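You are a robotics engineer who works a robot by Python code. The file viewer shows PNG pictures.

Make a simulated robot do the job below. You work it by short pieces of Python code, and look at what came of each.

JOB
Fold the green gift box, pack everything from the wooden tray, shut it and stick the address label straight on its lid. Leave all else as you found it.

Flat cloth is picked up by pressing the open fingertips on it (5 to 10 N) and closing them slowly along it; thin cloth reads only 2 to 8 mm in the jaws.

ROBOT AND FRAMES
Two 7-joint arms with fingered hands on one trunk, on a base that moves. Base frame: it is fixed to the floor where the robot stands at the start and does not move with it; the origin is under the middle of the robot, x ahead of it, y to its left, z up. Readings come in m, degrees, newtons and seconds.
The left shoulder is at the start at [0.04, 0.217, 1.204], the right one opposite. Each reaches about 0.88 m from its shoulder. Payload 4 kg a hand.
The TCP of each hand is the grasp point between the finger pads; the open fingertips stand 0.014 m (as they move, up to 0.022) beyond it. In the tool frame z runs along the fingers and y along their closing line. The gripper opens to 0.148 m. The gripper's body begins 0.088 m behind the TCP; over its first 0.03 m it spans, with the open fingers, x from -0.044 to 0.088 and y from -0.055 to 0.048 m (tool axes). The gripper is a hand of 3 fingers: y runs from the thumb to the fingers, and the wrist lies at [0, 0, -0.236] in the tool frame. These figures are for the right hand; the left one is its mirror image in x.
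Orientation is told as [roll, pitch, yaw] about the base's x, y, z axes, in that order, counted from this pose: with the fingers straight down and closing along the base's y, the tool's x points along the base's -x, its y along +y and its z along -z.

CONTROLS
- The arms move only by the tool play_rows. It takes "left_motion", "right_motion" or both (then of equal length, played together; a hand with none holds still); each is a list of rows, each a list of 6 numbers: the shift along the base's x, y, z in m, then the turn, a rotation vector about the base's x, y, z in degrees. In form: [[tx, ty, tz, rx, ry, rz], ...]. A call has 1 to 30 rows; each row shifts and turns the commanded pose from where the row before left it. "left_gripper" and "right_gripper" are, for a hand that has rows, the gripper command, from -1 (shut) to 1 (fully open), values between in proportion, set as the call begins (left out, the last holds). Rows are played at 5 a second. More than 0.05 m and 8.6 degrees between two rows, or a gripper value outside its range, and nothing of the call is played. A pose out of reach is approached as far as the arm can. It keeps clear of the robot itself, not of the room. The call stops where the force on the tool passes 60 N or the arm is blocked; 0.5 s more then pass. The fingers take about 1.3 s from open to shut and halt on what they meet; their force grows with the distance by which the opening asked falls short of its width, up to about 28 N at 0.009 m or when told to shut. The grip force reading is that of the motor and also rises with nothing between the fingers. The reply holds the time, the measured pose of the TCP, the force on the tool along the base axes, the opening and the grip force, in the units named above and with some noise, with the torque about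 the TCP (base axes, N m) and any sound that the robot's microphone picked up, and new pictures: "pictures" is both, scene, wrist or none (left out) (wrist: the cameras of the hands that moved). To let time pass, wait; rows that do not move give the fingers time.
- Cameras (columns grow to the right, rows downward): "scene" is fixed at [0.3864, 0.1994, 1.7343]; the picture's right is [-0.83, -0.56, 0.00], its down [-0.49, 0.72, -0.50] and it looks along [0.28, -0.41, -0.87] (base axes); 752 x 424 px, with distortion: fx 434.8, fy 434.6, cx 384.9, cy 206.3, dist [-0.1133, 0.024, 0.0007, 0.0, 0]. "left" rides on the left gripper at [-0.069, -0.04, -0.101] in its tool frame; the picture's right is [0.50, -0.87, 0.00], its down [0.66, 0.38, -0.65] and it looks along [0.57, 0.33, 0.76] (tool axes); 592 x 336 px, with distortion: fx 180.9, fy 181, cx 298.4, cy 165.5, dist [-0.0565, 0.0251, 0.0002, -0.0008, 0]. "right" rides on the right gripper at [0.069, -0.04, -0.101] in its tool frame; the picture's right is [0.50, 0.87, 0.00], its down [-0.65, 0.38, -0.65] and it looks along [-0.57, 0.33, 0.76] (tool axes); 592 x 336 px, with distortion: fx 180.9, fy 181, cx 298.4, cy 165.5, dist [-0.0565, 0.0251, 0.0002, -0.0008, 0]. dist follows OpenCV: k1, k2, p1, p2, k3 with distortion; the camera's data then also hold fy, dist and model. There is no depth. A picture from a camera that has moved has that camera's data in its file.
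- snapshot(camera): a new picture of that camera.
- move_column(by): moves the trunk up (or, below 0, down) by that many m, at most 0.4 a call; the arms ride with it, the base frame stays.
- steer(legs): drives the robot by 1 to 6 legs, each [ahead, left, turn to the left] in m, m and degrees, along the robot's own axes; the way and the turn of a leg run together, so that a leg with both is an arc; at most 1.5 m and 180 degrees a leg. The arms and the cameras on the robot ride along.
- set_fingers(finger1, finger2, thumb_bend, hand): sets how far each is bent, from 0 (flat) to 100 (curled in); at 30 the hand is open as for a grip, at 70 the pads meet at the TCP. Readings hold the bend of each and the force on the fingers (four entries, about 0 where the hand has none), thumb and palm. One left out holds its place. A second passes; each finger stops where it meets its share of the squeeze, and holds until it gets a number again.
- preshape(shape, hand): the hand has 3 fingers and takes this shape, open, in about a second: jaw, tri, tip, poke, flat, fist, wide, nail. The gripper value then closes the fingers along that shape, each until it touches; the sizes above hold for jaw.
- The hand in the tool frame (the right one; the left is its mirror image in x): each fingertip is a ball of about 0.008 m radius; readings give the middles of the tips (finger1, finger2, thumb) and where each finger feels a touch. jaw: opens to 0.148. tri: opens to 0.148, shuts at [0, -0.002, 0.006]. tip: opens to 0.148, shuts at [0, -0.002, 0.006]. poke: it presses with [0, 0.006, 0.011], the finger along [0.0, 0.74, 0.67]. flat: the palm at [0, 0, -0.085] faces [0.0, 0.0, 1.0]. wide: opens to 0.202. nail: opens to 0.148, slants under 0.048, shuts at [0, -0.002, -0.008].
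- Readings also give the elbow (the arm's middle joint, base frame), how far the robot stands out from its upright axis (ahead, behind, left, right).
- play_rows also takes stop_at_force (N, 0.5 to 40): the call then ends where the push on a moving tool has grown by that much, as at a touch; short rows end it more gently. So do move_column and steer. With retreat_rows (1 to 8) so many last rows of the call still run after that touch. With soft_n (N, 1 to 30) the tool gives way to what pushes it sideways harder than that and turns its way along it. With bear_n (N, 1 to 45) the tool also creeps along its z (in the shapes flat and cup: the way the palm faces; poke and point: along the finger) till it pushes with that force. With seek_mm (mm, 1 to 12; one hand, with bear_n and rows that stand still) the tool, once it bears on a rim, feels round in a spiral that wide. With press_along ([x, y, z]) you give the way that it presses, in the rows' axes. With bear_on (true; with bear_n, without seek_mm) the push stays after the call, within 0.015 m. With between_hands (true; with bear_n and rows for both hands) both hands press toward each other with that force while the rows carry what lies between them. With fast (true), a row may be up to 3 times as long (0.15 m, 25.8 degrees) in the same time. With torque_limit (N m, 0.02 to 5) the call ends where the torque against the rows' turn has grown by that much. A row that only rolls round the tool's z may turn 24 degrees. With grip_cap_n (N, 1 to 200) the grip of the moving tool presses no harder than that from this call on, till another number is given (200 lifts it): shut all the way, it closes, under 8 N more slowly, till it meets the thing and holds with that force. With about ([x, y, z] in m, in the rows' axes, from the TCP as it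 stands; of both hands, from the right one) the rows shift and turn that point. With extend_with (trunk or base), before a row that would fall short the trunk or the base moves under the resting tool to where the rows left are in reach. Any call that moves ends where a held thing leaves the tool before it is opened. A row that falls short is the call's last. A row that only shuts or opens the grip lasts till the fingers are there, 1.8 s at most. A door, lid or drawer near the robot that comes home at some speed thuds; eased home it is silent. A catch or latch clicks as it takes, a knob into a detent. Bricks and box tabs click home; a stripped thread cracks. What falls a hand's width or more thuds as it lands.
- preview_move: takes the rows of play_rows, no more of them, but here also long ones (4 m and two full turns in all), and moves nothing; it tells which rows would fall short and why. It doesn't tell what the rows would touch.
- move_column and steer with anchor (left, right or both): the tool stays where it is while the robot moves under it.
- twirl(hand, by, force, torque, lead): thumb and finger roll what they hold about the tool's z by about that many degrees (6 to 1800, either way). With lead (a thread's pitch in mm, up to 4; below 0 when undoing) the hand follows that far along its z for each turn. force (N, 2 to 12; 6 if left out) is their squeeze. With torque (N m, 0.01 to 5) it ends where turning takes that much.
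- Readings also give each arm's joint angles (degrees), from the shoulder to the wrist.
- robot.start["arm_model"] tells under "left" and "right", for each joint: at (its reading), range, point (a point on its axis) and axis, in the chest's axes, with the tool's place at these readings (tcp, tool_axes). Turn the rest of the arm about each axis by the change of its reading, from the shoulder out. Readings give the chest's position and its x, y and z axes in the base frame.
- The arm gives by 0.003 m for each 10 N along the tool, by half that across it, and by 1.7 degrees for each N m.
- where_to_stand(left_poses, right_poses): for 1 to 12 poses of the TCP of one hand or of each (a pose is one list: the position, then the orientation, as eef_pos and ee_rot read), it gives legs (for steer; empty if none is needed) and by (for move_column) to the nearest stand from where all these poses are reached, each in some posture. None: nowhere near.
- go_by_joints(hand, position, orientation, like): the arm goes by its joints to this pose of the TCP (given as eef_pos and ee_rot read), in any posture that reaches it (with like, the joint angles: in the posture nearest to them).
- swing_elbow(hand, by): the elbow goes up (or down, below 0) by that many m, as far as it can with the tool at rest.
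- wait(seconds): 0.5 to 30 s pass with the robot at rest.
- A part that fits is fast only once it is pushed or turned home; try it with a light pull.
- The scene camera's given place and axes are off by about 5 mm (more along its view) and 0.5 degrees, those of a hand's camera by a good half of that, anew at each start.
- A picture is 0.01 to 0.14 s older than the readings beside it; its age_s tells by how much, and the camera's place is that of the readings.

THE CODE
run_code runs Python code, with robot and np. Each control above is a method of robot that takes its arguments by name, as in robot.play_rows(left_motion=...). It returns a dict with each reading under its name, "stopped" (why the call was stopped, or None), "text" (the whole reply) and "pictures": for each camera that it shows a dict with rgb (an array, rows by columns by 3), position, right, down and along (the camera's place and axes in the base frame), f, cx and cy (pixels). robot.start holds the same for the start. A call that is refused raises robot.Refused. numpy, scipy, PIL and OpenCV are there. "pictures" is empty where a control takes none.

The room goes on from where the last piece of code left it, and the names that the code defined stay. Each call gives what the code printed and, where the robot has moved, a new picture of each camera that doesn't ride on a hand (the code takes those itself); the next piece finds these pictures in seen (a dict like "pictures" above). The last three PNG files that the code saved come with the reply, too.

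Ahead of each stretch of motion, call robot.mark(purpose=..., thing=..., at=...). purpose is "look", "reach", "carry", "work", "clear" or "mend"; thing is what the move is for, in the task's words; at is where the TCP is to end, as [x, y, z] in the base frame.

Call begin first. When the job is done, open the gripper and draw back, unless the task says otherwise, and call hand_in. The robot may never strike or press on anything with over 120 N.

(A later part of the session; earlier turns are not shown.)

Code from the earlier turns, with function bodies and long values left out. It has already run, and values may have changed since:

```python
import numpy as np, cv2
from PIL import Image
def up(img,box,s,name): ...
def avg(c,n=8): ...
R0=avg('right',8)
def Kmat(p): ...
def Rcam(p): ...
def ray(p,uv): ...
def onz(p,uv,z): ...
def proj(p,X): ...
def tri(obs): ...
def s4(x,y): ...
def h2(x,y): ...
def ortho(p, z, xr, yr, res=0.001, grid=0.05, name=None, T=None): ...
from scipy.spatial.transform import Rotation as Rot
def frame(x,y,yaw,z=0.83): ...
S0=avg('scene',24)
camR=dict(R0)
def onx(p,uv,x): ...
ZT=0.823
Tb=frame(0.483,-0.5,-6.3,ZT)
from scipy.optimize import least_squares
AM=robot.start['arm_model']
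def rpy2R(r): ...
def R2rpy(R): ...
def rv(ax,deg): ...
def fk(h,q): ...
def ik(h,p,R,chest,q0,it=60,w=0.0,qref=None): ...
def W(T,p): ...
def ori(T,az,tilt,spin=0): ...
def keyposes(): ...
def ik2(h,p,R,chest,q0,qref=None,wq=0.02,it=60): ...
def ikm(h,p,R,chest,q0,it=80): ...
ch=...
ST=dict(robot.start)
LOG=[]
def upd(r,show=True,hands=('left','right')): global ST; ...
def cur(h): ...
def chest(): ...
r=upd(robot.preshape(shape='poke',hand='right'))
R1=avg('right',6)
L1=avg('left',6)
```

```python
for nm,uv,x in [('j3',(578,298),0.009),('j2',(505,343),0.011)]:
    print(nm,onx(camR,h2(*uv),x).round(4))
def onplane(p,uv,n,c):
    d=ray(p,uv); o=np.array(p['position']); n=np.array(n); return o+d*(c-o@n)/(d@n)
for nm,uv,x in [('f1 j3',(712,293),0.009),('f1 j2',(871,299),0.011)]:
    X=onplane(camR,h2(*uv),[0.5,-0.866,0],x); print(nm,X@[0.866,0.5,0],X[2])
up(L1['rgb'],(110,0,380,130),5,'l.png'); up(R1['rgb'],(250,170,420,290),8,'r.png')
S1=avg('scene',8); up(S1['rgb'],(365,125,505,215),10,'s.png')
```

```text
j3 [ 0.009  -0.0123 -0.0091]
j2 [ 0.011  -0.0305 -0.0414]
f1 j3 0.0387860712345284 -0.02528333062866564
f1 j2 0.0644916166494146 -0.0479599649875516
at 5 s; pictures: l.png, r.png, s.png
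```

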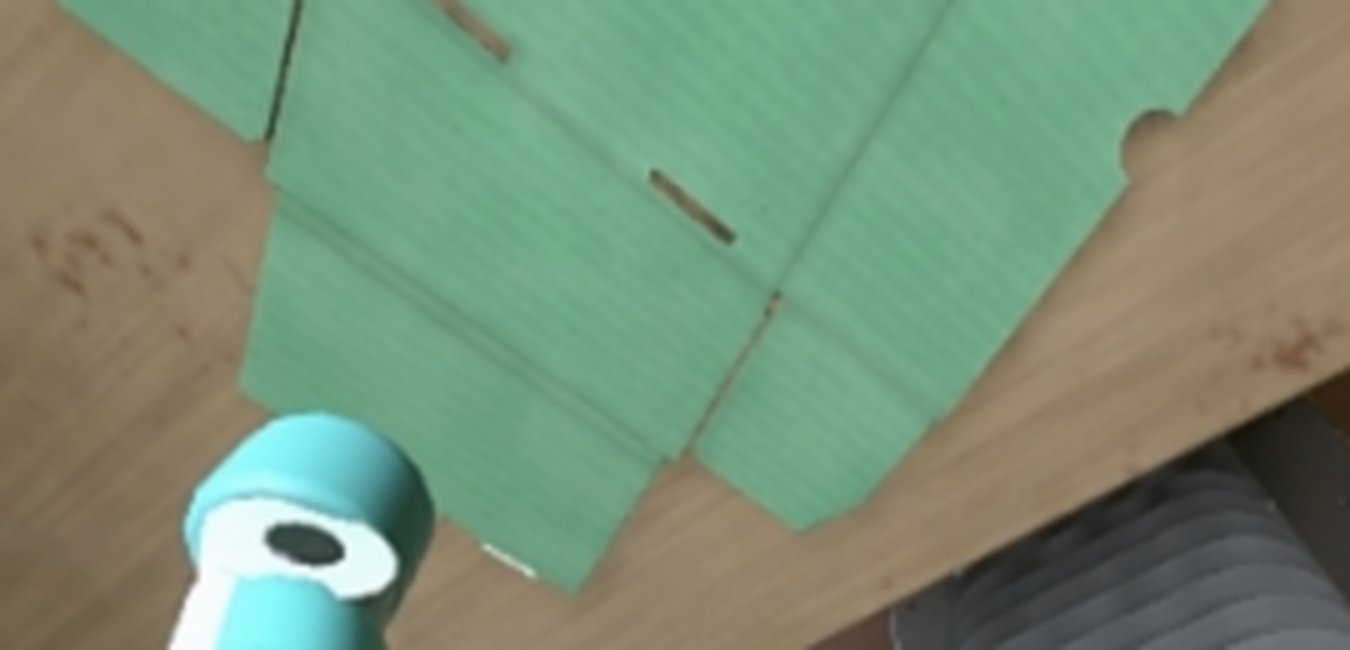

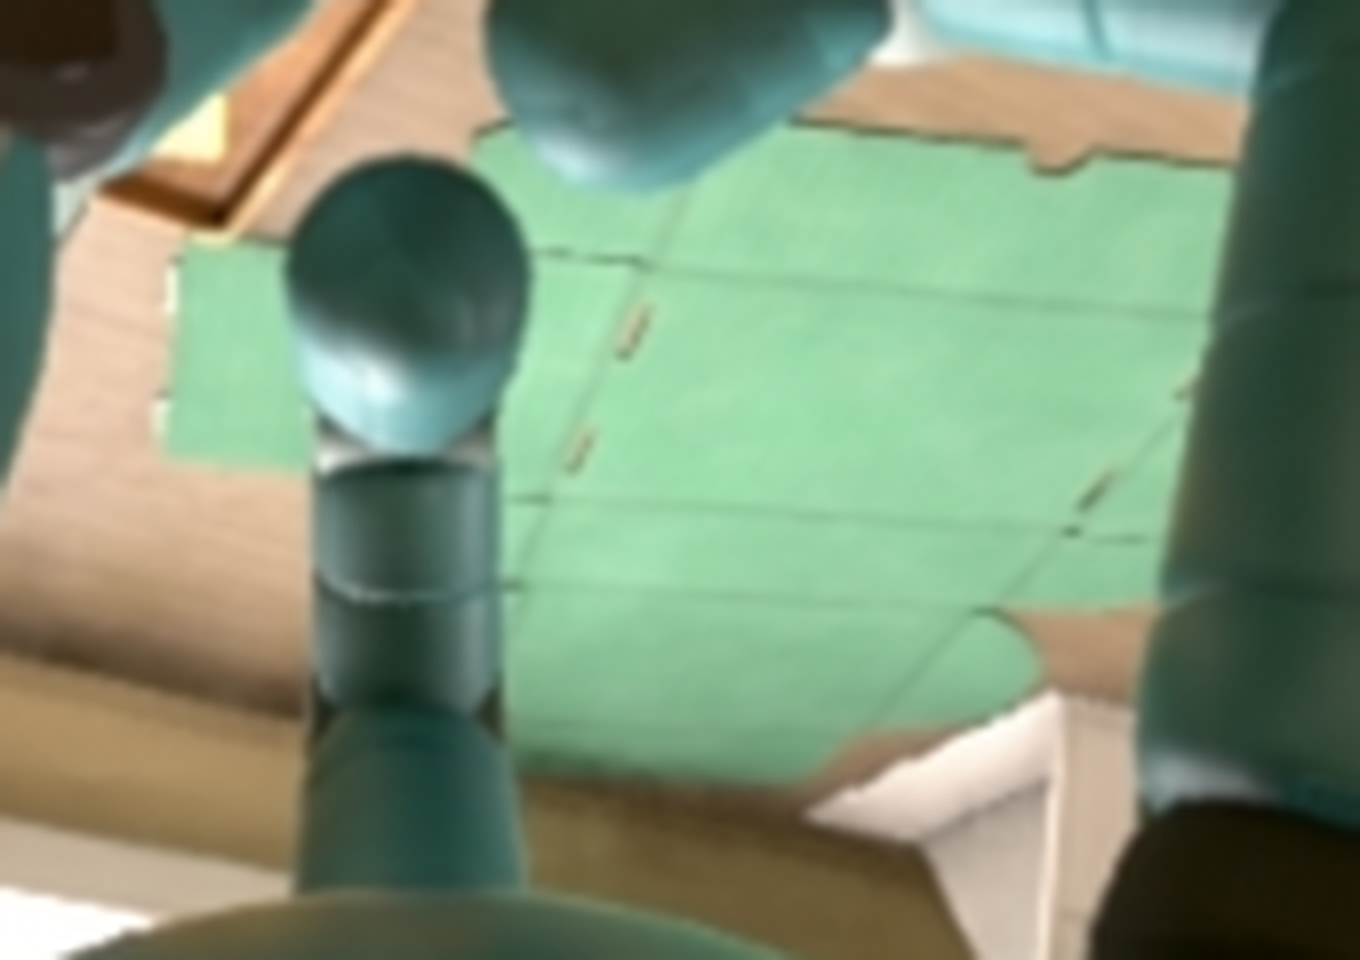

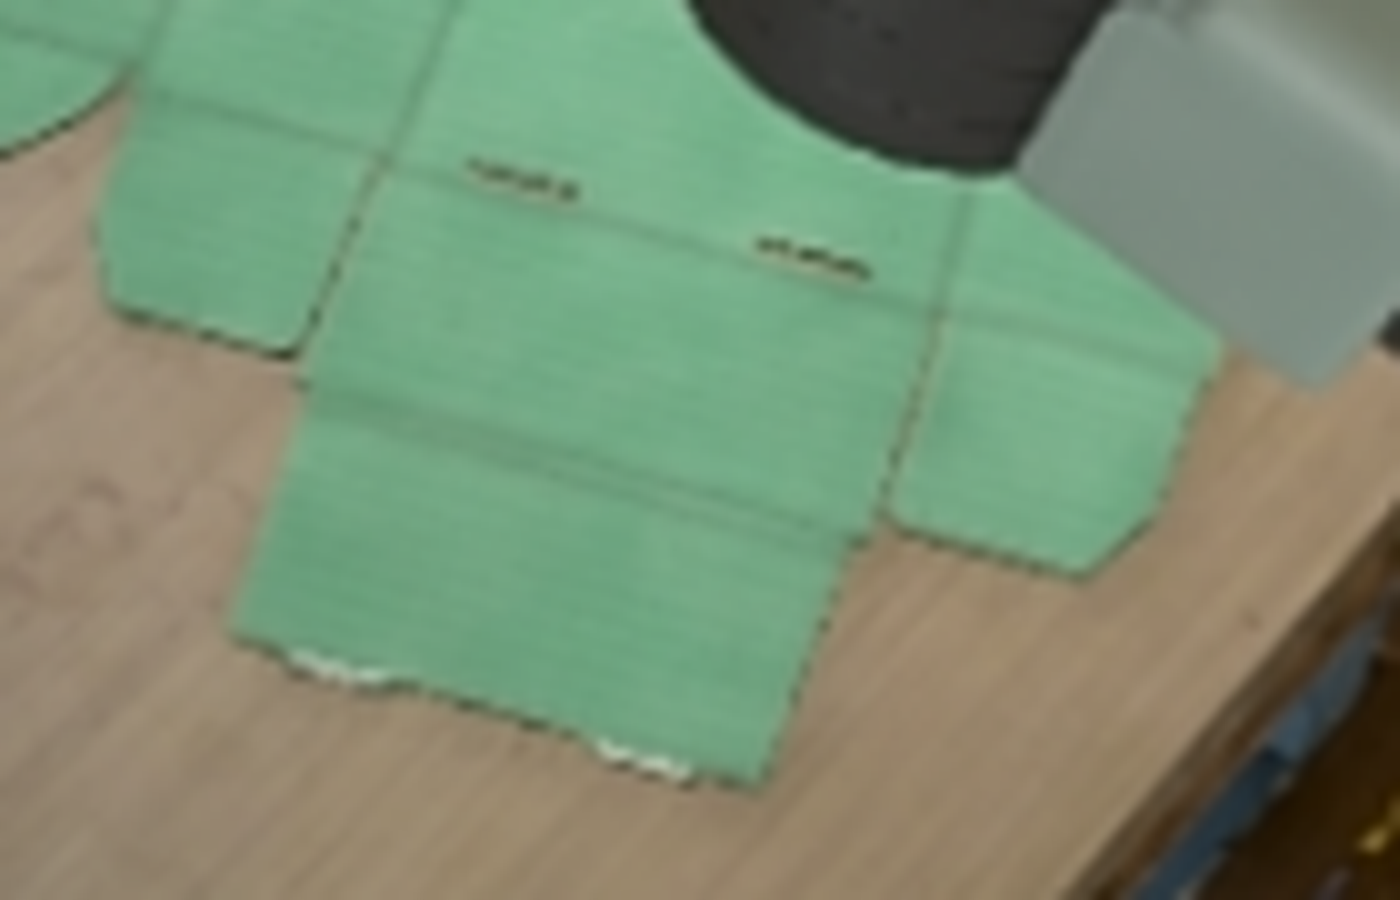

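```python
def cp(o,s): return lambda x,y:(o[0]+(x+.5)/s-.5,o[1]+(y+.5)/s-.5)
c1=cp((300,40),7); c2=cp((365,125),10); c3=cp((110,0),5); c4=cp((250,170),8); c5=cp((0,90),4)
OBS=[(S0,'scene',c1,dict(BL=(722,708),FL=(1113,811),BR=(886,303),FR=(1243,392),sLB=(821,721),sLF=(1025,775),sRB=(971,332),sRF=(1157,379),eRB=(995,72),eRF=(1302,143),eLB=(616,1042),hL=(553,640),hR=(713,275),tR=(380,205),tL=(213,551),n=(1362,640))),
(S1,'scene',c2,dict(eLF=(762,793),eLB=(228,632),FL=(941,311),BL=(383,163),sLB=(524,181),sLF=(813,258))),
(L1,'left',c3,dict(FL=(779,292),sLF=(692,206),eLF=(575,594),eLB=(240,388),n=(1157,150))),
(R1,'right',c4,dict(FR=(645,263),BR=(550,498),BL=(1070,531),sRF=(634,331),sRB=(580,450),sLB=(1097,492),n=(1063,152),eRB=(162,460),hL=(977,610))),
(R0,'right',c5,dict(eRF=(90,195),eLF=(1173,380),eLB=(1130,510),FL=(915,327),BL=(910,483),sLF=(903,371),sLB=(905,451)))]
def corr(p,c):
    R=Rcam(p); U,_,Vt=np.linalg.svd(R); R=U@Vt; q=dict(p); q['position']=np.array(p['position'])+R.T@c[:3]
    R2=Rot.from_rotvec(np.radians(c[3:6])).as_matrix()@R; q['right'],q['down'],q['along']=R2; return q
def feats(d):
    a,b,su,sv,bi,e,h,hb,al,ll=d
    return dict(BL=(b,a),FL=(-b,a),BR=(b,-a),FR=(-b,-a),sLB=(su,sv),sLF=(-su,sv),sRB=(su,-sv),sRF=(-su,-sv),eRB=(bi,-e),eRF=(-bi,-e),eLB=(bi,e),eLF=(-bi,e),hL=(b+hb,al),hR=(b+hb,-al),tL=(b+hb+ll,al),tR=(b+hb+ll,-al),n=(-b-h,0))
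def resid(x):
    T=frame(x[0],x[1],x[2],x[3]); F=feats(x[4:14]); C=dict(scene=x[14:20],left=x[20:26],right=x[26:32]); out=[]
    for i,(p,cn,cf,pts) in enumerate(OBS):
        vv=x[32+6*i:38+6*i]; q=corr(p,C[cn]+(vv if cn!='scene' else 0))
        for k,uv in pts.items(): out+=list((proj(q,W(T,[*F[k],0]))[0]-cf(*uv))/0.4)
        out+=list(vv/np.array([0.001]*3+[0.1]*3))
    out+=list(C['scene']/np.array([.005,.005,.008,.5,.5,.5]))+list(C['left']/np.array([.003]*3+[.3]*3))+list(C['right']/np.array([.003]*3+[.3]*3))
    return np.array(out)
x0=np.r_[0.71,-0.548,15.5,0.823,0.112,0.075,0.04,0.107,0.069,0.265,0.072,0.073,0.104,0.143,np.zeros(18+6*len(OBS))]
s=least_squares(resid,x0,x_scale=np.r_[[.001,.001,.1,.001],[.001]*10,([.001]*3+[.1]*3)*(3+len(OBS))])
cov=np.linalg.inv(s.jac.T@s.jac); sd=np.sqrt(np.diag(cov))
print(s.cost,len(s.fun)); print(s.x[:4].round(4),sd[:4].round(4)); print(dict(zip('a,b,su,sv,bi,e,h,hb,al,ll'.split(','),s.x[4:14].round(4))))
CAL=dict(scene=s.x[14:20],left=s.x[20:26],right=s.x[26:32]); print({k:v.round(4) for k,v in CAL.items()})
B=frame(*s.x[:3],s.x[3])
ortho(corr(S0,CAL['scene']),0,(-0.18,0.38),(-0.3,0.3),0.0005,0.02,'o1.png',B)
ortho(corr(L1,CAL['left']),0,(-0.3,0.16),(-0.1,0.3),0.0004,0.02,'o2.png',B);
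```

```text
29.12368348748101 134
[ 0.7054 -0.5392 15.4556  0.8223] [0.0026 0.0024 0.182  0.0027]
{'a': np.float64(0.1117), 'b': np.float64(0.0755), 'su': np.float64(0.0393), 'sv': np.float64(0.1068), 'bi': np.float64(0.0683), 'e': np.float64(0.2643), 'h': np.float64(0.0724), 'hb': np.float64(0.072), 'al': np.float64(0.1011), 'll': np.float64(0.1441)}
{'scene': array([-1.200e-03, -1.000e-04, -1.300e-03,  5.366e-01,  1.039e-01,
       -3.025e-01]), 'left': array([ 0.0002, -0.0002,  0.0007,  0.0332,  0.0608,  0.1129]), 'right': array([ 1.000e-04,  3.000e-04, -4.000e-04, -1.629e-01,  1.773e-01,
       -1.123e-01])}
at 5 s; pictures: o1.png, o2.png
```

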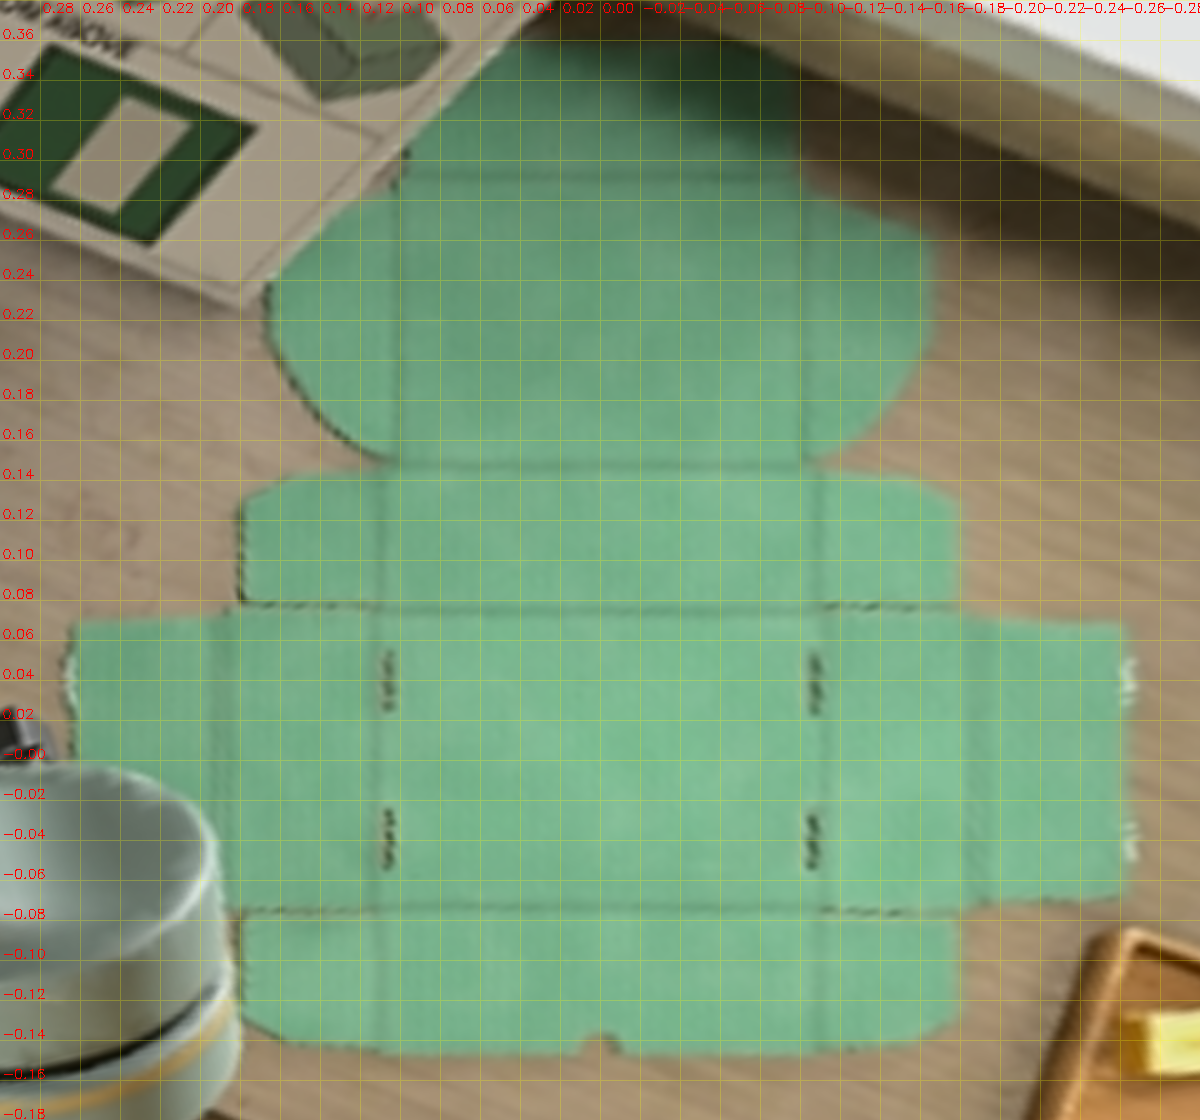

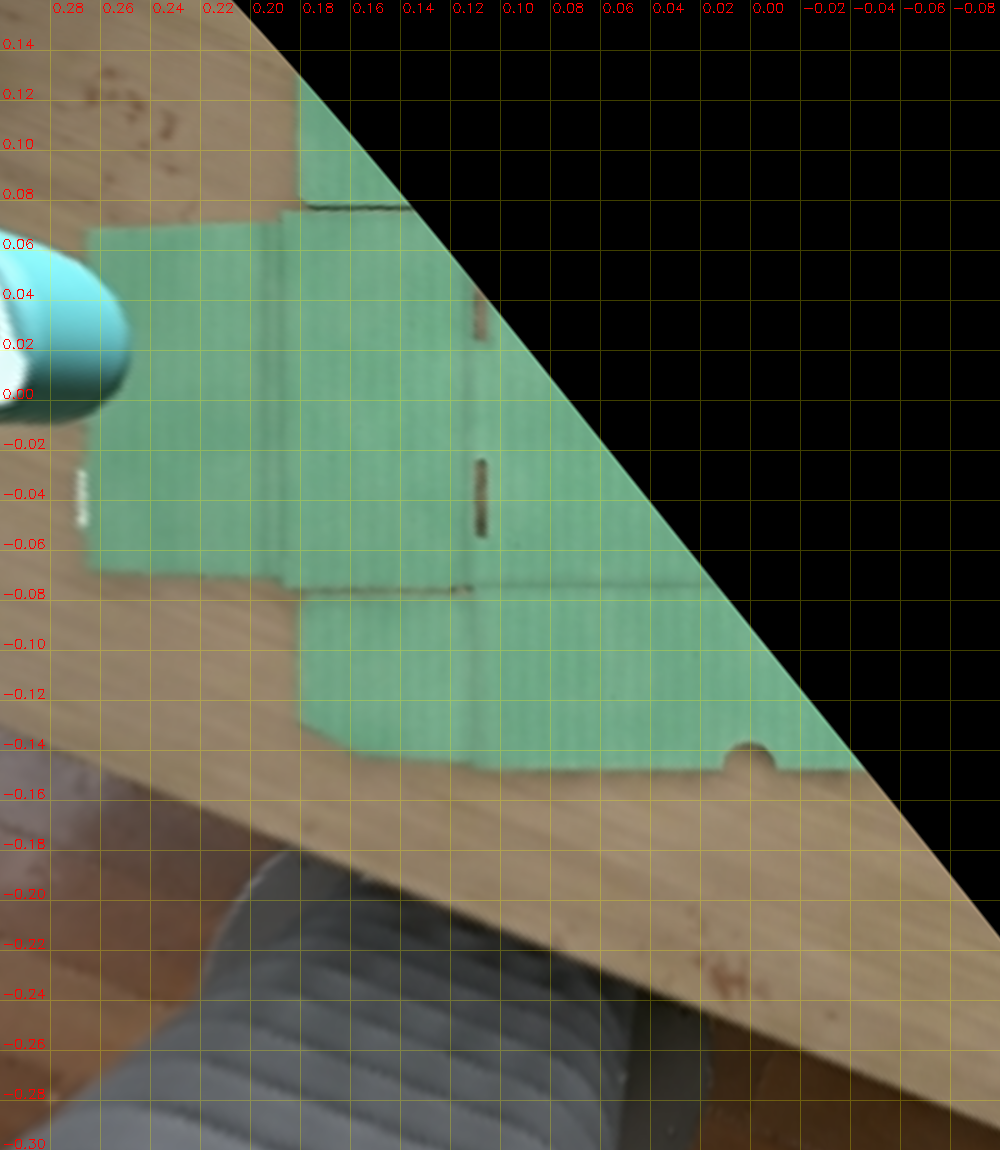

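```python
e0=W(B,[-0.252,0,0]); yawT=-6.35
Tb=frame(e0[0],e0[1],yawT,0.8223); Tb[:3,3]=W(Tb,[0,(Tb[:3,:3].T@(np.array([0.483,-0.5,0.8223])-e0))[1],0])
def Wi(T,p): return (np.array(p,float)-T[:3,3])@T[:3,:3]
print('box in table frame',Wi(Tb,B[:3,3]),'robot',Wi(Tb,[*ST['robot x, y, heading'][:2],0.8223]))
def hinge(p,ax,deg):
    T=np.eye(4); T[:3,:3]=rv(ax,deg); T[:3,3]=np.array(p)-T[:3,:3]@np.array(p); return T
def panelT(A):
    g=lambda k:A.get(k,0); I=np.eye(4); T={'base':I}
    T['front']=hinge([-.074,0,0],[0,1,0],g('front')); T['back']=hinge([.074,0,0],[0,-1,0],g('back'))
    T['lid']=T['back']@hinge([.147,0,0],[0,-1,0],g('lid')); T['tuck']=T['lid']@hinge([.291,0,0],[0,-1,0],g('tuck'))
    for s,n in [(1,'L'),(-1,'R')]:
        T['fe'+n]=T['front']@hinge([0,s*.110,0],[s,0,0],g('fe'+n)); T['be'+n]=T['back']@hinge([0,s*.110,0],[s,0,0],g('be'+n))
        T['w'+n]=T['lid']@hinge([0,s*.103,0],[s,0,0],g('w'+n))
        T['o'+n]=hinge([0,s*.112,0],[s,0,0],g('o'+n)); T['s'+n]=T['o'+n]@hinge([0,s*.187,0],[s,0,0],g('i'+n)/2); T['i'+n]=T['s'+n]@hinge([0,s*.194,0],[s,0,0],g('i'+n)/2)
    return T
PG={'base':[(-.074,-.112),(.074,-.112),(.074,.112),(-.074,.112)],'front':[(-.147,-.11),(-.074,-.11),(-.074,.11),(-.147,.11)],'back':[(.074,-.11),(.147,-.11),(.147,.11),(.074,.11)],
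'lid':[(.147,-.103),(.291,-.103),(.291,.103),(.147,.103)],'tuck':[(.291,-.099),(.35,-.097),(.357,-.088),(.357,.088),(.35,.097),(.291,.099)]}
for s,n in [(1,'L'),(-1,'R')]:
    ear=[(.078,.11),(.145,.11),(.14,.16),(.129,.18),(.078,.18)]
    PG['be'+n]=[(u,s*v) for u,v in ear]; PG['fe'+n]=[(-u,s*v) for u,v in ear]
    PG['w'+n]=[(u,s*v) for u,v in [(.15,.103),(.155,.122),(.17,.143),(.19,.158),(.215,.167),(.262,.167),(.286,.103)]]
    PG['o'+n]=[(u,s*v) for u,v in [(-.075,.112),(.075,.112),(.075,.187),(-.075,.187)]]
    PG['s'+n]=[(u,s*v) for u,v in [(-.071,.187),(.071,.187),(.071,.194),(-.071,.194)]]
    PG['i'+n]=[(u,s*v) for u,v in [(-.071,.194),(.071,.194),(.068,.265),(-.068,.265)]]
def polys(Bf,A):
    T=panelT(A); return {k:np.array([W(Bf@T[k],[u,v,0]) for u,v in PG[k]]) for k in PG}
def pdist(k,Tk,X):
    Y=Wi(Tk,X); P_=np.array(PG[k]); a=P_; b=np.roll(P_,-1,0); d=b-a
    w=Y[:,None,:2]-a[None]; t=np.clip((w*d).sum(2)/(d*d).sum(1),0,1); de=np.linalg.norm(w-t[...,None]*d,axis=2).min(1)
    cr=d[None,:,0]*w[...,1]-d[None,:,1]*w[...,0]; ins=(cr>=0).all(1)|(cr<=0).all(1)
    return np.hypot(np.where(ins,0,de),Y[:,2]+0.001)-0.001
def fing(rho): # jaw finger with tip radius rho
    a=(rho-0.008)/0.074
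    return [(0.038,-0.093),(0.033+0.033*a,-0.041-0.007*a*a),(0.013+0.066*a,-0.013-0.003*a),(rho,0.006)]
def handS(h,shape):
    if shape=='poke': F=[[(0.038,-0.093),(0.0645,-0.048),(0.039,-0.025),(0.0165,-0.031)]]*2+[[(0.038,-0.093),(0.0305,-0.0414),(0.0123,-0.009),(-0.0017,0.006)]]
    else:
        rr=shape if isinstance(shape,(list,tuple)) else [shape]*3; F=[fing(x) for x in rr]
    S=[];N=[]
    for nm,d,f in zip(['f1','f2','th'],[(0.866,0.5),(-0.866,0.5),(0,-1)],F):
        P_=np.array([(r*d[0],r*d[1],z) for r,z in f])
        for i,n in enumerate([6,4,3]):
            for t in np.arange(n)/n: S.append([*(P_[i]*(1-t)+P_[i+1]*t),0.0095 if i<2 else 0.0085]); N.append(nm+str(i+1))
        S.append([*P_[3],0.008]); N.append(nm+'tip')
        S.append([0.03*d[0],0.03*d[1],-0.105,0.02]); N.append('palm')
    for x,nm in [([0,0,-0.125,0.04],'palm'),([0,0,-0.165,0.04],'neck'),([0,0,-0.2,0.055],'wrist'),([0,0,-0.24,0.07],'wrist'),([0.074,-0.043,-0.107,0.016],'cam'),([0.05,-0.029,-0.12,0.012],'cam')]: S.append(x); N.append(nm)
    S=np.array(S)
    if h=='left': S[:,0]*=-1
    return S,N
def handW(h,shape,p,R):
    S,N=handS(h,shape); return S[:,:3]@R.T+p,S[:,3],N
def clear(h,shape,p,R,Bf,A,lim=0.008):
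    X,r,N=handW(h,shape,p,R); T=panelT(A); out=[]
    for k in PG:
        d=pdist(k,Bf@T[k],X)-r
        for grp in set(N):
            m=min(d[i] for i in range(len(N)) if N[i]==grp)
            if m<lim: out.append((round(m*1000),k,grp))
    Y=Wi(Tb,X); d=np.hypot(np.maximum(-Y[:,0],0),np.maximum(Y[:,2]+0.0025,0))-r; i=d.argmin()
    if d[i]<lim: out.append((round(d[i]*1000),'table',N[i]))
    return sorted(out)
def hh(sl,pl,sr,pr):
    X,r,N=handW('left',sl,*pl); Y,s_,M=handW('right',sr,*pr); D=np.linalg.norm(X[:,None]-Y[None],axis=2)-r[:,None]-s_[None]; i,j=np.unravel_index(D.argmin(),D.shape); return round(D[i,j]*1000),N[i],M[j]
def shot(c,n=4):
    p=avg(c,n); q=corr(p,CAL[c]); q['name']=c; return q
def overlay(p,Bf,A,name,box=None,s=2,keys=None,pts=None,draw=True):
    img=p['rgb']; box=box or (0,0,img.shape[1],img.shape[0]); x0,y0,x1,y1=box
    im=np.array(Image.fromarray(img[y0:y1,x0:x1]).resize((int((x1-x0)*s),int((y1-y0)*s)),Image.LANCZOS))
    def px(X): 
        uv=proj(p,X); Y=(np.atleast_2d(X)-p['position'])@Rcam(p).T; uv[np.hypot(Y[:,0],Y[:,1])>2.2*Y[:,2]]=np.nan; return (uv-[x0,y0]+.5)*s-.5
    if draw:
      for k,P_ in polys(Bf,A).items():
        if keys and k not in keys: continue
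        for a,b in zip(P_,np.roll(P_,-1,0)):
            uv=px(a+(b-a)*np.linspace(0,1,12)[:,None])
            for m,n in zip(uv[:-1],uv[1:]):
                if np.isfinite(m).all() and np.isfinite(n).all(): cv2.line(im,tuple((m*16).astype(int)),tuple((n*16).astype(int)),(255,0,60),1,cv2.LINE_AA,4)
    for X in (pts if pts is not None else []):
        m=px(X)[0]
        if np.isfinite(m).all(): cv2.circle(im,tuple(m.round().astype(int)),3,(255,255,0),-1)
    if name: Image.fromarray(im).save(name)
    return im
edge=[W(Tb,[0,v,-0.002]) for v in np.arange(-0.6,0.61,0.1)]
overlay(corr(S0,CAL['scene']),B,{},'s.png',(290,0,630,260),4,pts=edge)
overlay(corr(R1,CAL['right']),B,{},'r.png',pts=edge); overlay(corr(L1,CAL['left']),B,{},'l.png',pts=edge);
```

```text
box in table frame [ 2.33969352e-01 -1.44097823e-02 -1.50474491e-05] robot [-0.37379428  0.03391432  0.        ]
at 5 s; pictures: s.png, r.png, l.png
```

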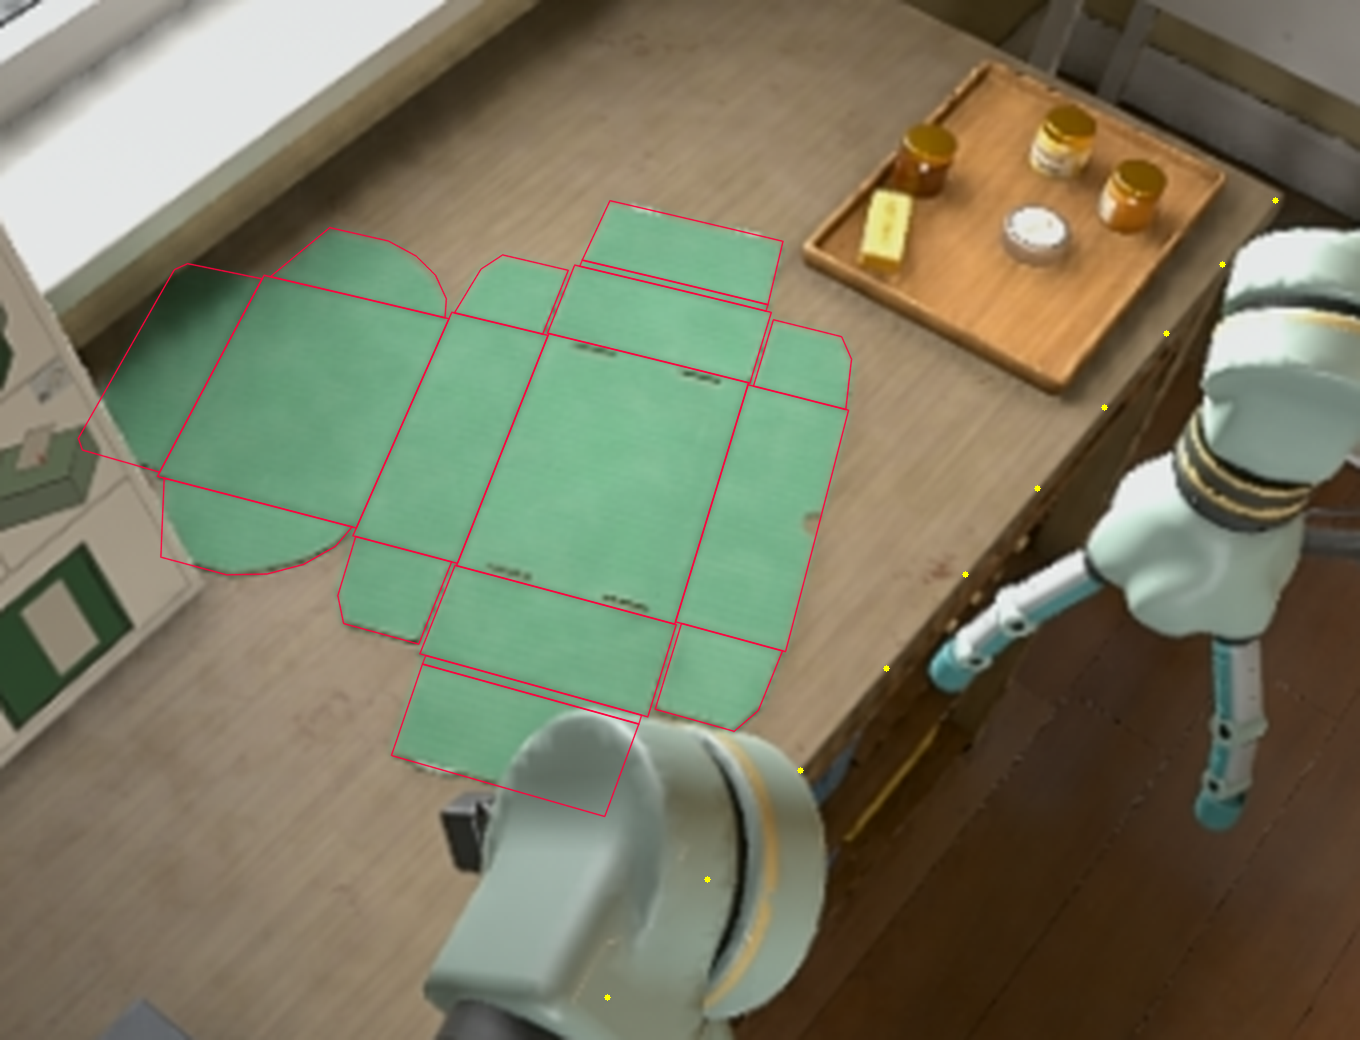

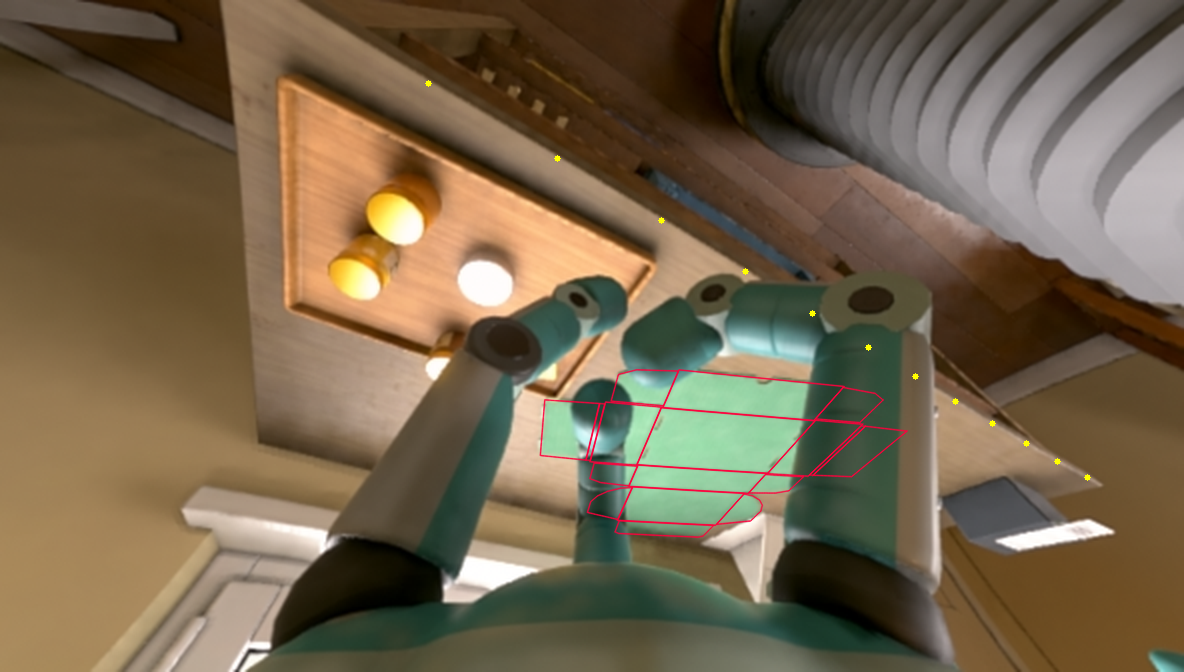

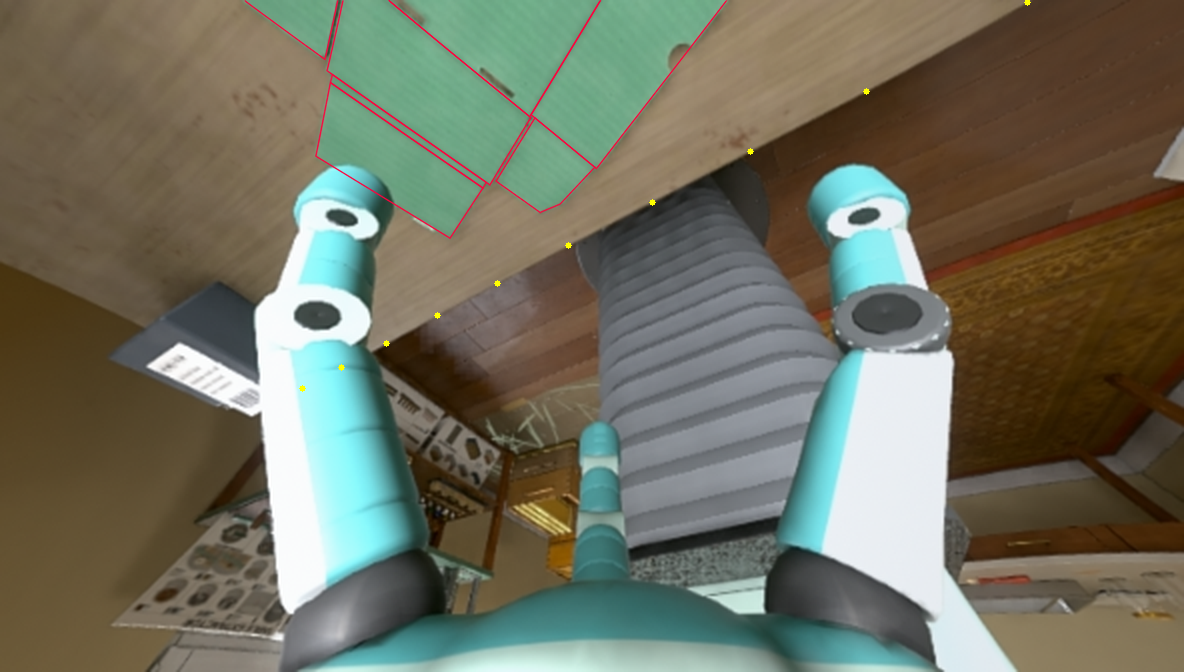

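```python
TIP_POKE=np.array([0,0.0017,0.006]); TIP_F12=np.array([0,0.004,0.006]); TIP_C=np.array([0,0,0.006])
def pose(T,tip,R,off): return W(T,tip)-R@off,R
RR=ori(Tb,-115,25); RL=ori(Tb,178,25,180)
pr=pose(B,[0.02,-0.15,0.075],RR,TIP_POKE); pl=pose(B,[-0.062,0.06,0.085],RL,TIP_F12)
qr=ikm('right',*pr,chest(),[50,35,-50,70,100,-90,-30]); ql=ikm('left',*pl,chest(),[50,25,-80,100,60,-90,-90])
print(qr[0].round(),qr[1:3],qr[3][3],ql[0].round(),ql[1:3],ql[3][3])
robot.mark(purpose='reach',thing='green gift box',at=pr[0].tolist())
r=upd(robot.go_by_joints(hand='right',position=pr[0].tolist(),orientation=R2rpy(pr[1]).tolist(),like=qr[0].tolist()))
```

```text
[ 67.  23. -49.  51. 102. -99. -17.] (np.float64(1.1952498157533608e-06), np.float64(0.0005261122680403955)) [ 0.43441238 -0.79782373  1.08842495] [  81.   12.  -92.  101.   88. -105.  -58.] (np.float64(2.2650262605645757e-06), np.float64(0.0007055239554671487)) [ 0.52994399 -0.20474047  1.14500636]
t 11.4 stopped: None
  left tbl [0.0772 0.0183 0.2582] rot [0.1, 0.1, -5.9] F [0.3, 1.0, 0.2] gap 0.1479 ff [0.0, 0.1, 0.0, 0.0, 0.0, 0.0] q [ 101   10  -83   95 -120  121  -45]
  right tbl [ 0.3073 -0.1493  0.0797] rot [25.1, 0.1, -31.3] F [0.9, 0.2, -0.2] gap 0.0 ff [0.0, 0.1, 0.0, 0.1, 0.0, 0.1] q [  67   24  -49   55  102 -100  -14]
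at 11 s; pictures: scene
```

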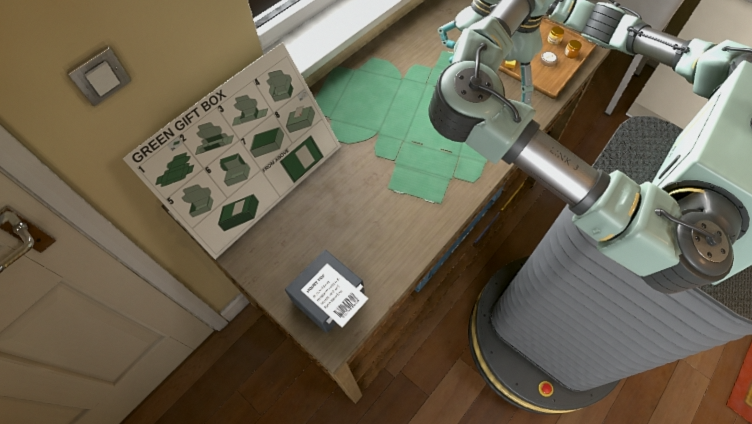

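```python
ql=ik2('left',*pl,chest(),[62,8,-70,101,88,-115,-65],wq=0.1); print(ql[0].round(),ql[3][3])
robot.mark(purpose='reach',thing='green gift box',at=pl[0].tolist())
r=upd(robot.go_by_joints(hand='left',position=pl[0].tolist(),orientation=R2rpy(pl[1]).tolist(),like=ql[0].tolist()))
L2=shot('left'); R2=shot('right')
overlay(R2,B,{},'r.png',pts=edge); overlay(L2,B,{},'l.png',pts=edge);
```

```text
[  63.    9.  -69.  101.   88. -131.  -59.] [ 0.50234105 -0.21834964  1.04536175]
t 18.9 stopped: None
  left tbl [0.1548 0.0175 0.092 ] rot [-25.1, -0.1, 81.7] F [-0.6, -0.8, 1.0] gap 0.1473 ff [0.0, 0.0, 0.0, 0.0, 0.1, 0.0] q [  66   10  -73  103   89 -128  -57]
  right tbl [ 0.3072 -0.1494  0.0796] rot [25.1, 0.1, -31.3] F [0.7, 0.2, 0.5] gap 0.0 ff [0.0, 0.0, 0.0, 0.1, 0.0, 0.0] q [  67   24  -49   55  102 -100  -14]
at 19 s; pictures: scene, r.png, l.png
```

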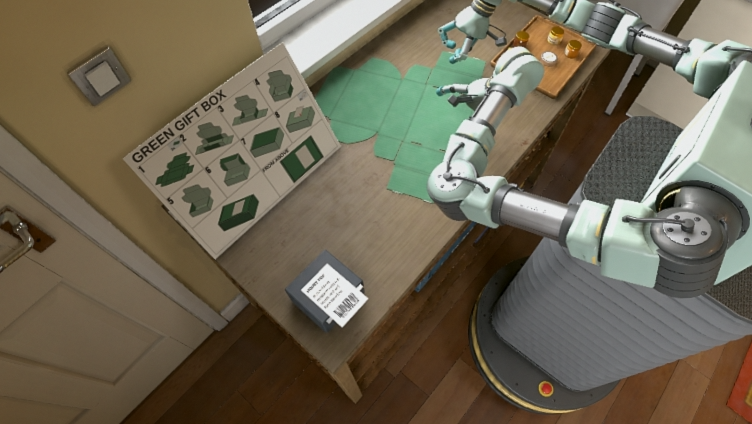

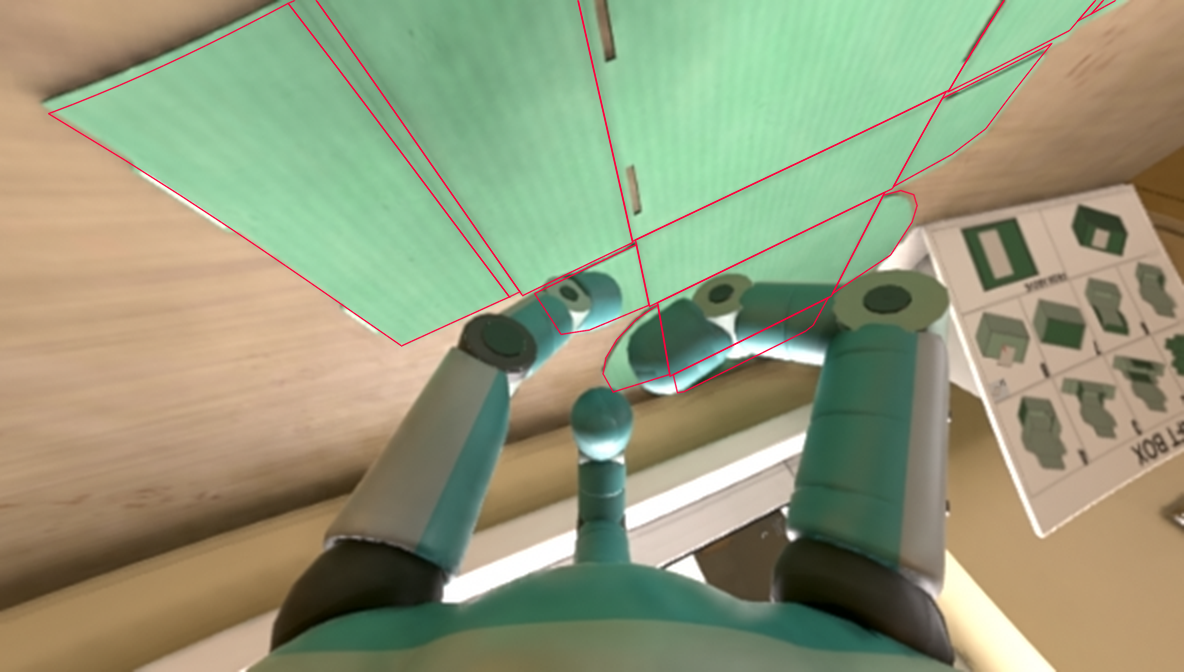

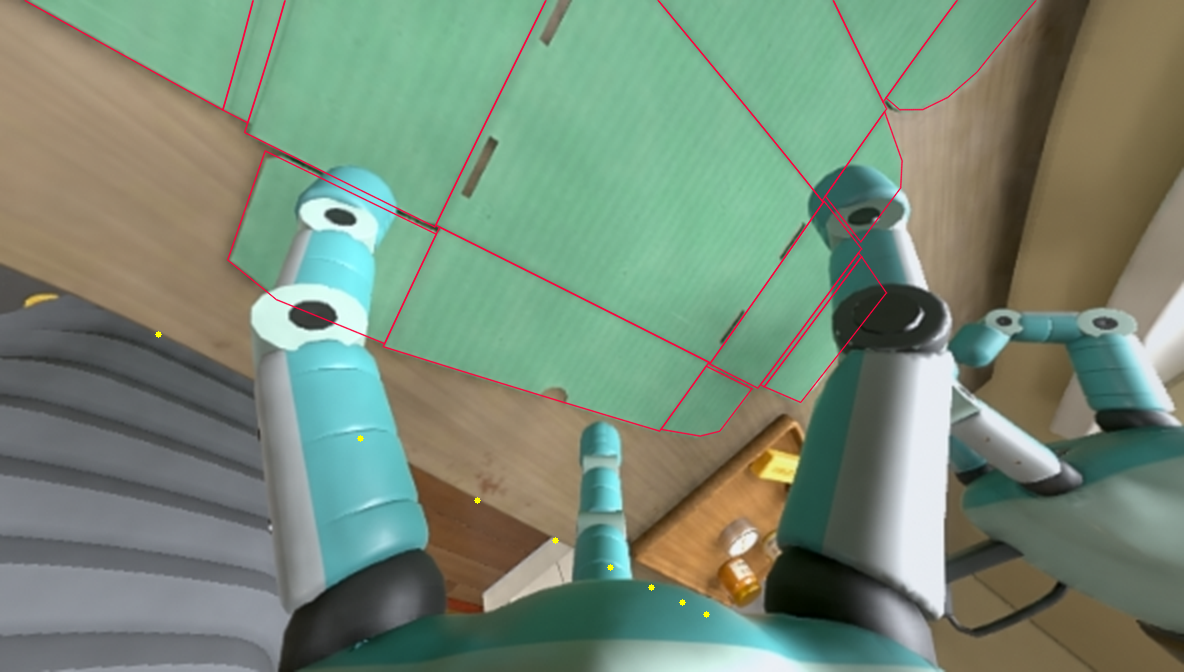

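```python
from scipy.spatial.transform import Slerp
from scipy.interpolate import PchipInterpolator, CubicSpline
def rows_from(p0,poses):
    out=[]; p,R=p0
    for q,S_ in poses:
        out.append([*map(float,(q-p)),*map(float,np.degrees(Rot.from_matrix(S_@R.T).as_rotvec()))]); p,R=q,S_
    return out
def dense(way,off=np.zeros(3),m=40):
    # smooth curve through waypoints (of the point 'off' in the tool)
    P_=np.array([p+R@off for p,R in way]); Rs=Rot.from_matrix(np.array([R for p,R in way]))
    d=np.array([max(np.linalg.norm(P_[i+1]-P_[i]),(Rs[i+1]*Rs[i].inv()).magnitude()*0.1,1e-4) for i in range(len(way)-1)])
    t=np.r_[0,np.cumsum(d)]; tt=np.concatenate([np.linspace(t[i],t[i+1],m,endpoint=False) for i in range(len(d))]+[[t[-1]]])
    X=Wi(Tb,P_); X=PchipInterpolator(t,X)(tt); X=X@Tb[:3,:3].T+Tb[:3,3]; Rm=Slerp(t,Rs)(tt).as_matrix()
    return [(x-R@off,R) for x,R in zip(X,Rm)]
def timed(D,v=0.03,w=7.5,n=None,ease=True):
    c=np.array([max(np.linalg.norm(D[i+1][0]-D[i][0])/v,np.degrees(Rot.from_matrix(D[i+1][1]@D[i][1].T).magnitude())/w) for i in range(len(D)-1)])+1e-9
    s=np.r_[0,np.cumsum(c)]; nmin=max(1,int(np.ceil(s[-1]+(1.0 if ease and s[-1]>1.5 else 0)))); n=max(n or 0,nmin)
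    ww=np.ones(n)
    if ease and n>=3: ww[0]=0.55; ww[-1]=0.45
    tg=np.cumsum(ww)/ww.sum()*s[-1]; out=[]
    for x in tg:
        i=min(np.searchsorted(s,x,side='right')-1,len(D)-2); a=np.clip((x-s[i])/c[i],0,1)
        out.append((D[i][0]*(1-a)+D[i+1][0]*a,Rot.from_rotvec(a*Rot.from_matrix(D[i+1][1]@D[i][1].T).as_rotvec()).as_matrix()@D[i][1]))
    return out
def plan(L=None,R=None,off=TIP_C,v=0.03,w=7.5,n=None,ease=True):
    D={h:dense([cur(h)]+list(x),off) for h,x in [('left',L),('right',R)] if x is not None}
    n=max([len(timed(d,v,w,n,ease)) for d in D.values()])
    return {h:timed(d,v,w,n,ease) for h,d in D.items()}
def preview(PL):
    rows={h+'_motion':rows_from(cur(h),x)[:30] for h,x in PL.items()}
    print(robot.preview_move(**rows)['text'])
def run(PL,still=0,show=True,pre=0,**kw):
    rows={h+'_motion':[[0]*6]*pre+rows_from(cur(h),x)+[[0]*6]*still for h,x in PL.items()}
    n=len(list(rows.values())[0]); k=int(np.ceil(n/30)); m=int(np.ceil(n/k))
    for i in range(0,n,m):
        r=upd(robot.play_rows(**{a:b[i:i+m] for a,b in rows.items()},**kw),show)
        if r['stopped']: break
    return r
def tips(h,T=None):
    p,R=cur(h); X=np.array(ST[h+'_fingertips'])@R.T+p; return Wi(Tb if T is None else T,X).round(4)
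pr=pose(B,[0.02,-0.15,0.015],RR,TIP_POKE); pl=pose(B,[-0.062,0.06,0.016],RL,TIP_F12)
robot.mark(purpose='reach',thing='green gift box',at=pl[0].tolist())
r=run(plan([pl],[pr],n=8),left_gripper=-1)
print(tips('left',B),tips('right',B),ST['left_fingertips'])
r=upd(robot.play_rows(left_motion=[[0]*6]*6,right_motion=[[0]*6]*6,bear_n=5,press_along=[0,0,-1]))
print(tips('left',B),tips('right',B),ST['left_fingertips'],ST['right_fingertips'])
L2=shot('left'); R2=shot('right')
overlay(R2,B,{},'r.png',pts=edge); overlay(L2,B,{},'l.png',pts=edge);
```

```text
t 21.1 stopped: None
  left tbl [0.1543 0.0171 0.0279] rot [-24.6, 0.5, 81.4] F [-2.3, -0.7, 8.4] gap 0.0995 ff [2.4, 6.0, 0.0, 0.1, 0.0, 0.0] q [  58   10  -73   98   75 -119  -67]
  right tbl [ 0.306  -0.1509  0.0194] rot [25.1, 0.1, -31.3] F [0.5, 0.2, 0.1] gap 0.0 ff [0.1, 0.0, 0.0, 0.1, 0.1, 0.0] q [ 62  22 -48  48  97 -92 -24]
  > left_touch: [[-0.0472, 0.0312, 0.0152], [0.0519, 0.0338, 0.0144], -]
  > left joints allow a turn about the tool's z of: [110.0, -190.0]
  > right joints allow a turn about the tool's z of: [200.0, -140.0]
[[-0.063   0.1115  0.0121]
 [-0.1055  0.0209  0.0123]
 [-0.0112  0.0373  0.046 ]] [[ 0.001  -0.1458  0.0531]
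 [ 0.0237 -0.1693  0.0519]
 [ 0.0177 -0.1505  0.0138]] [[-0.0479, 0.0265, 0.0048], [0.0521, 0.0285, 0.0046], [-0.0009, -0.0579, 0.0066]]
t 23.0 stopped: None
  left tbl [0.1554 0.0178 0.026 ] rot [-24.8, 0.1, 81.6] F [-0.2, -0.1, 4.0] gap 0.069 ff [2.2, 2.1, 0.0, 0.0, 0.0, 0.1] q [  58   10  -73   98   75 -119  -66]
  right tbl [ 0.306  -0.1521  0.0134] rot [25.2, 0.1, -31.4] F [-0.9, -1.1, 4.0] gap 0.0 ff [0.0, 0.0, 0.0, 0.0, 4.4, 0.1] q [ 62  22 -48  47  97 -91 -25]
  > left_mean force: [-0.5, -0.09, 4.98]
  > left_touch: [[-0.0441, 0.0296, 0.0152], [0.0461, 0.0316, 0.0153], -]
  > right_mean force: [-0.72, -0.59, 2.2]
  > right_touch: [-, -, [-0.0007, 0.0003, 0.0136]]
  > left joints allow a turn about the tool's z of: [110.0, -190.0]
  > right joints allow a turn about the tool's z of: [200.0, -140.0]
[[-0.0616  0.1088  0.0094]
 [-0.0991  0.0249  0.0097]
 [-0.0308  0.0458  0.0346]] [[ 0.0004 -0.1469  0.047 ]
 [ 0.0232 -0.1704  0.0459]
 [ 0.019  -0.1516  0.0097]] [[-0.0452, 0.0257, 0.0063], [0.0467, 0.026, 0.0061], [0.0, -0.0335, 0.006]] [[0.0161, 0.009, -0.0329], [-0.0166, 0.009, -0.0317], [-0.0001, 0.0025, 0.0053]]
at 24 s; pictures: scene, r.png, l.png
```

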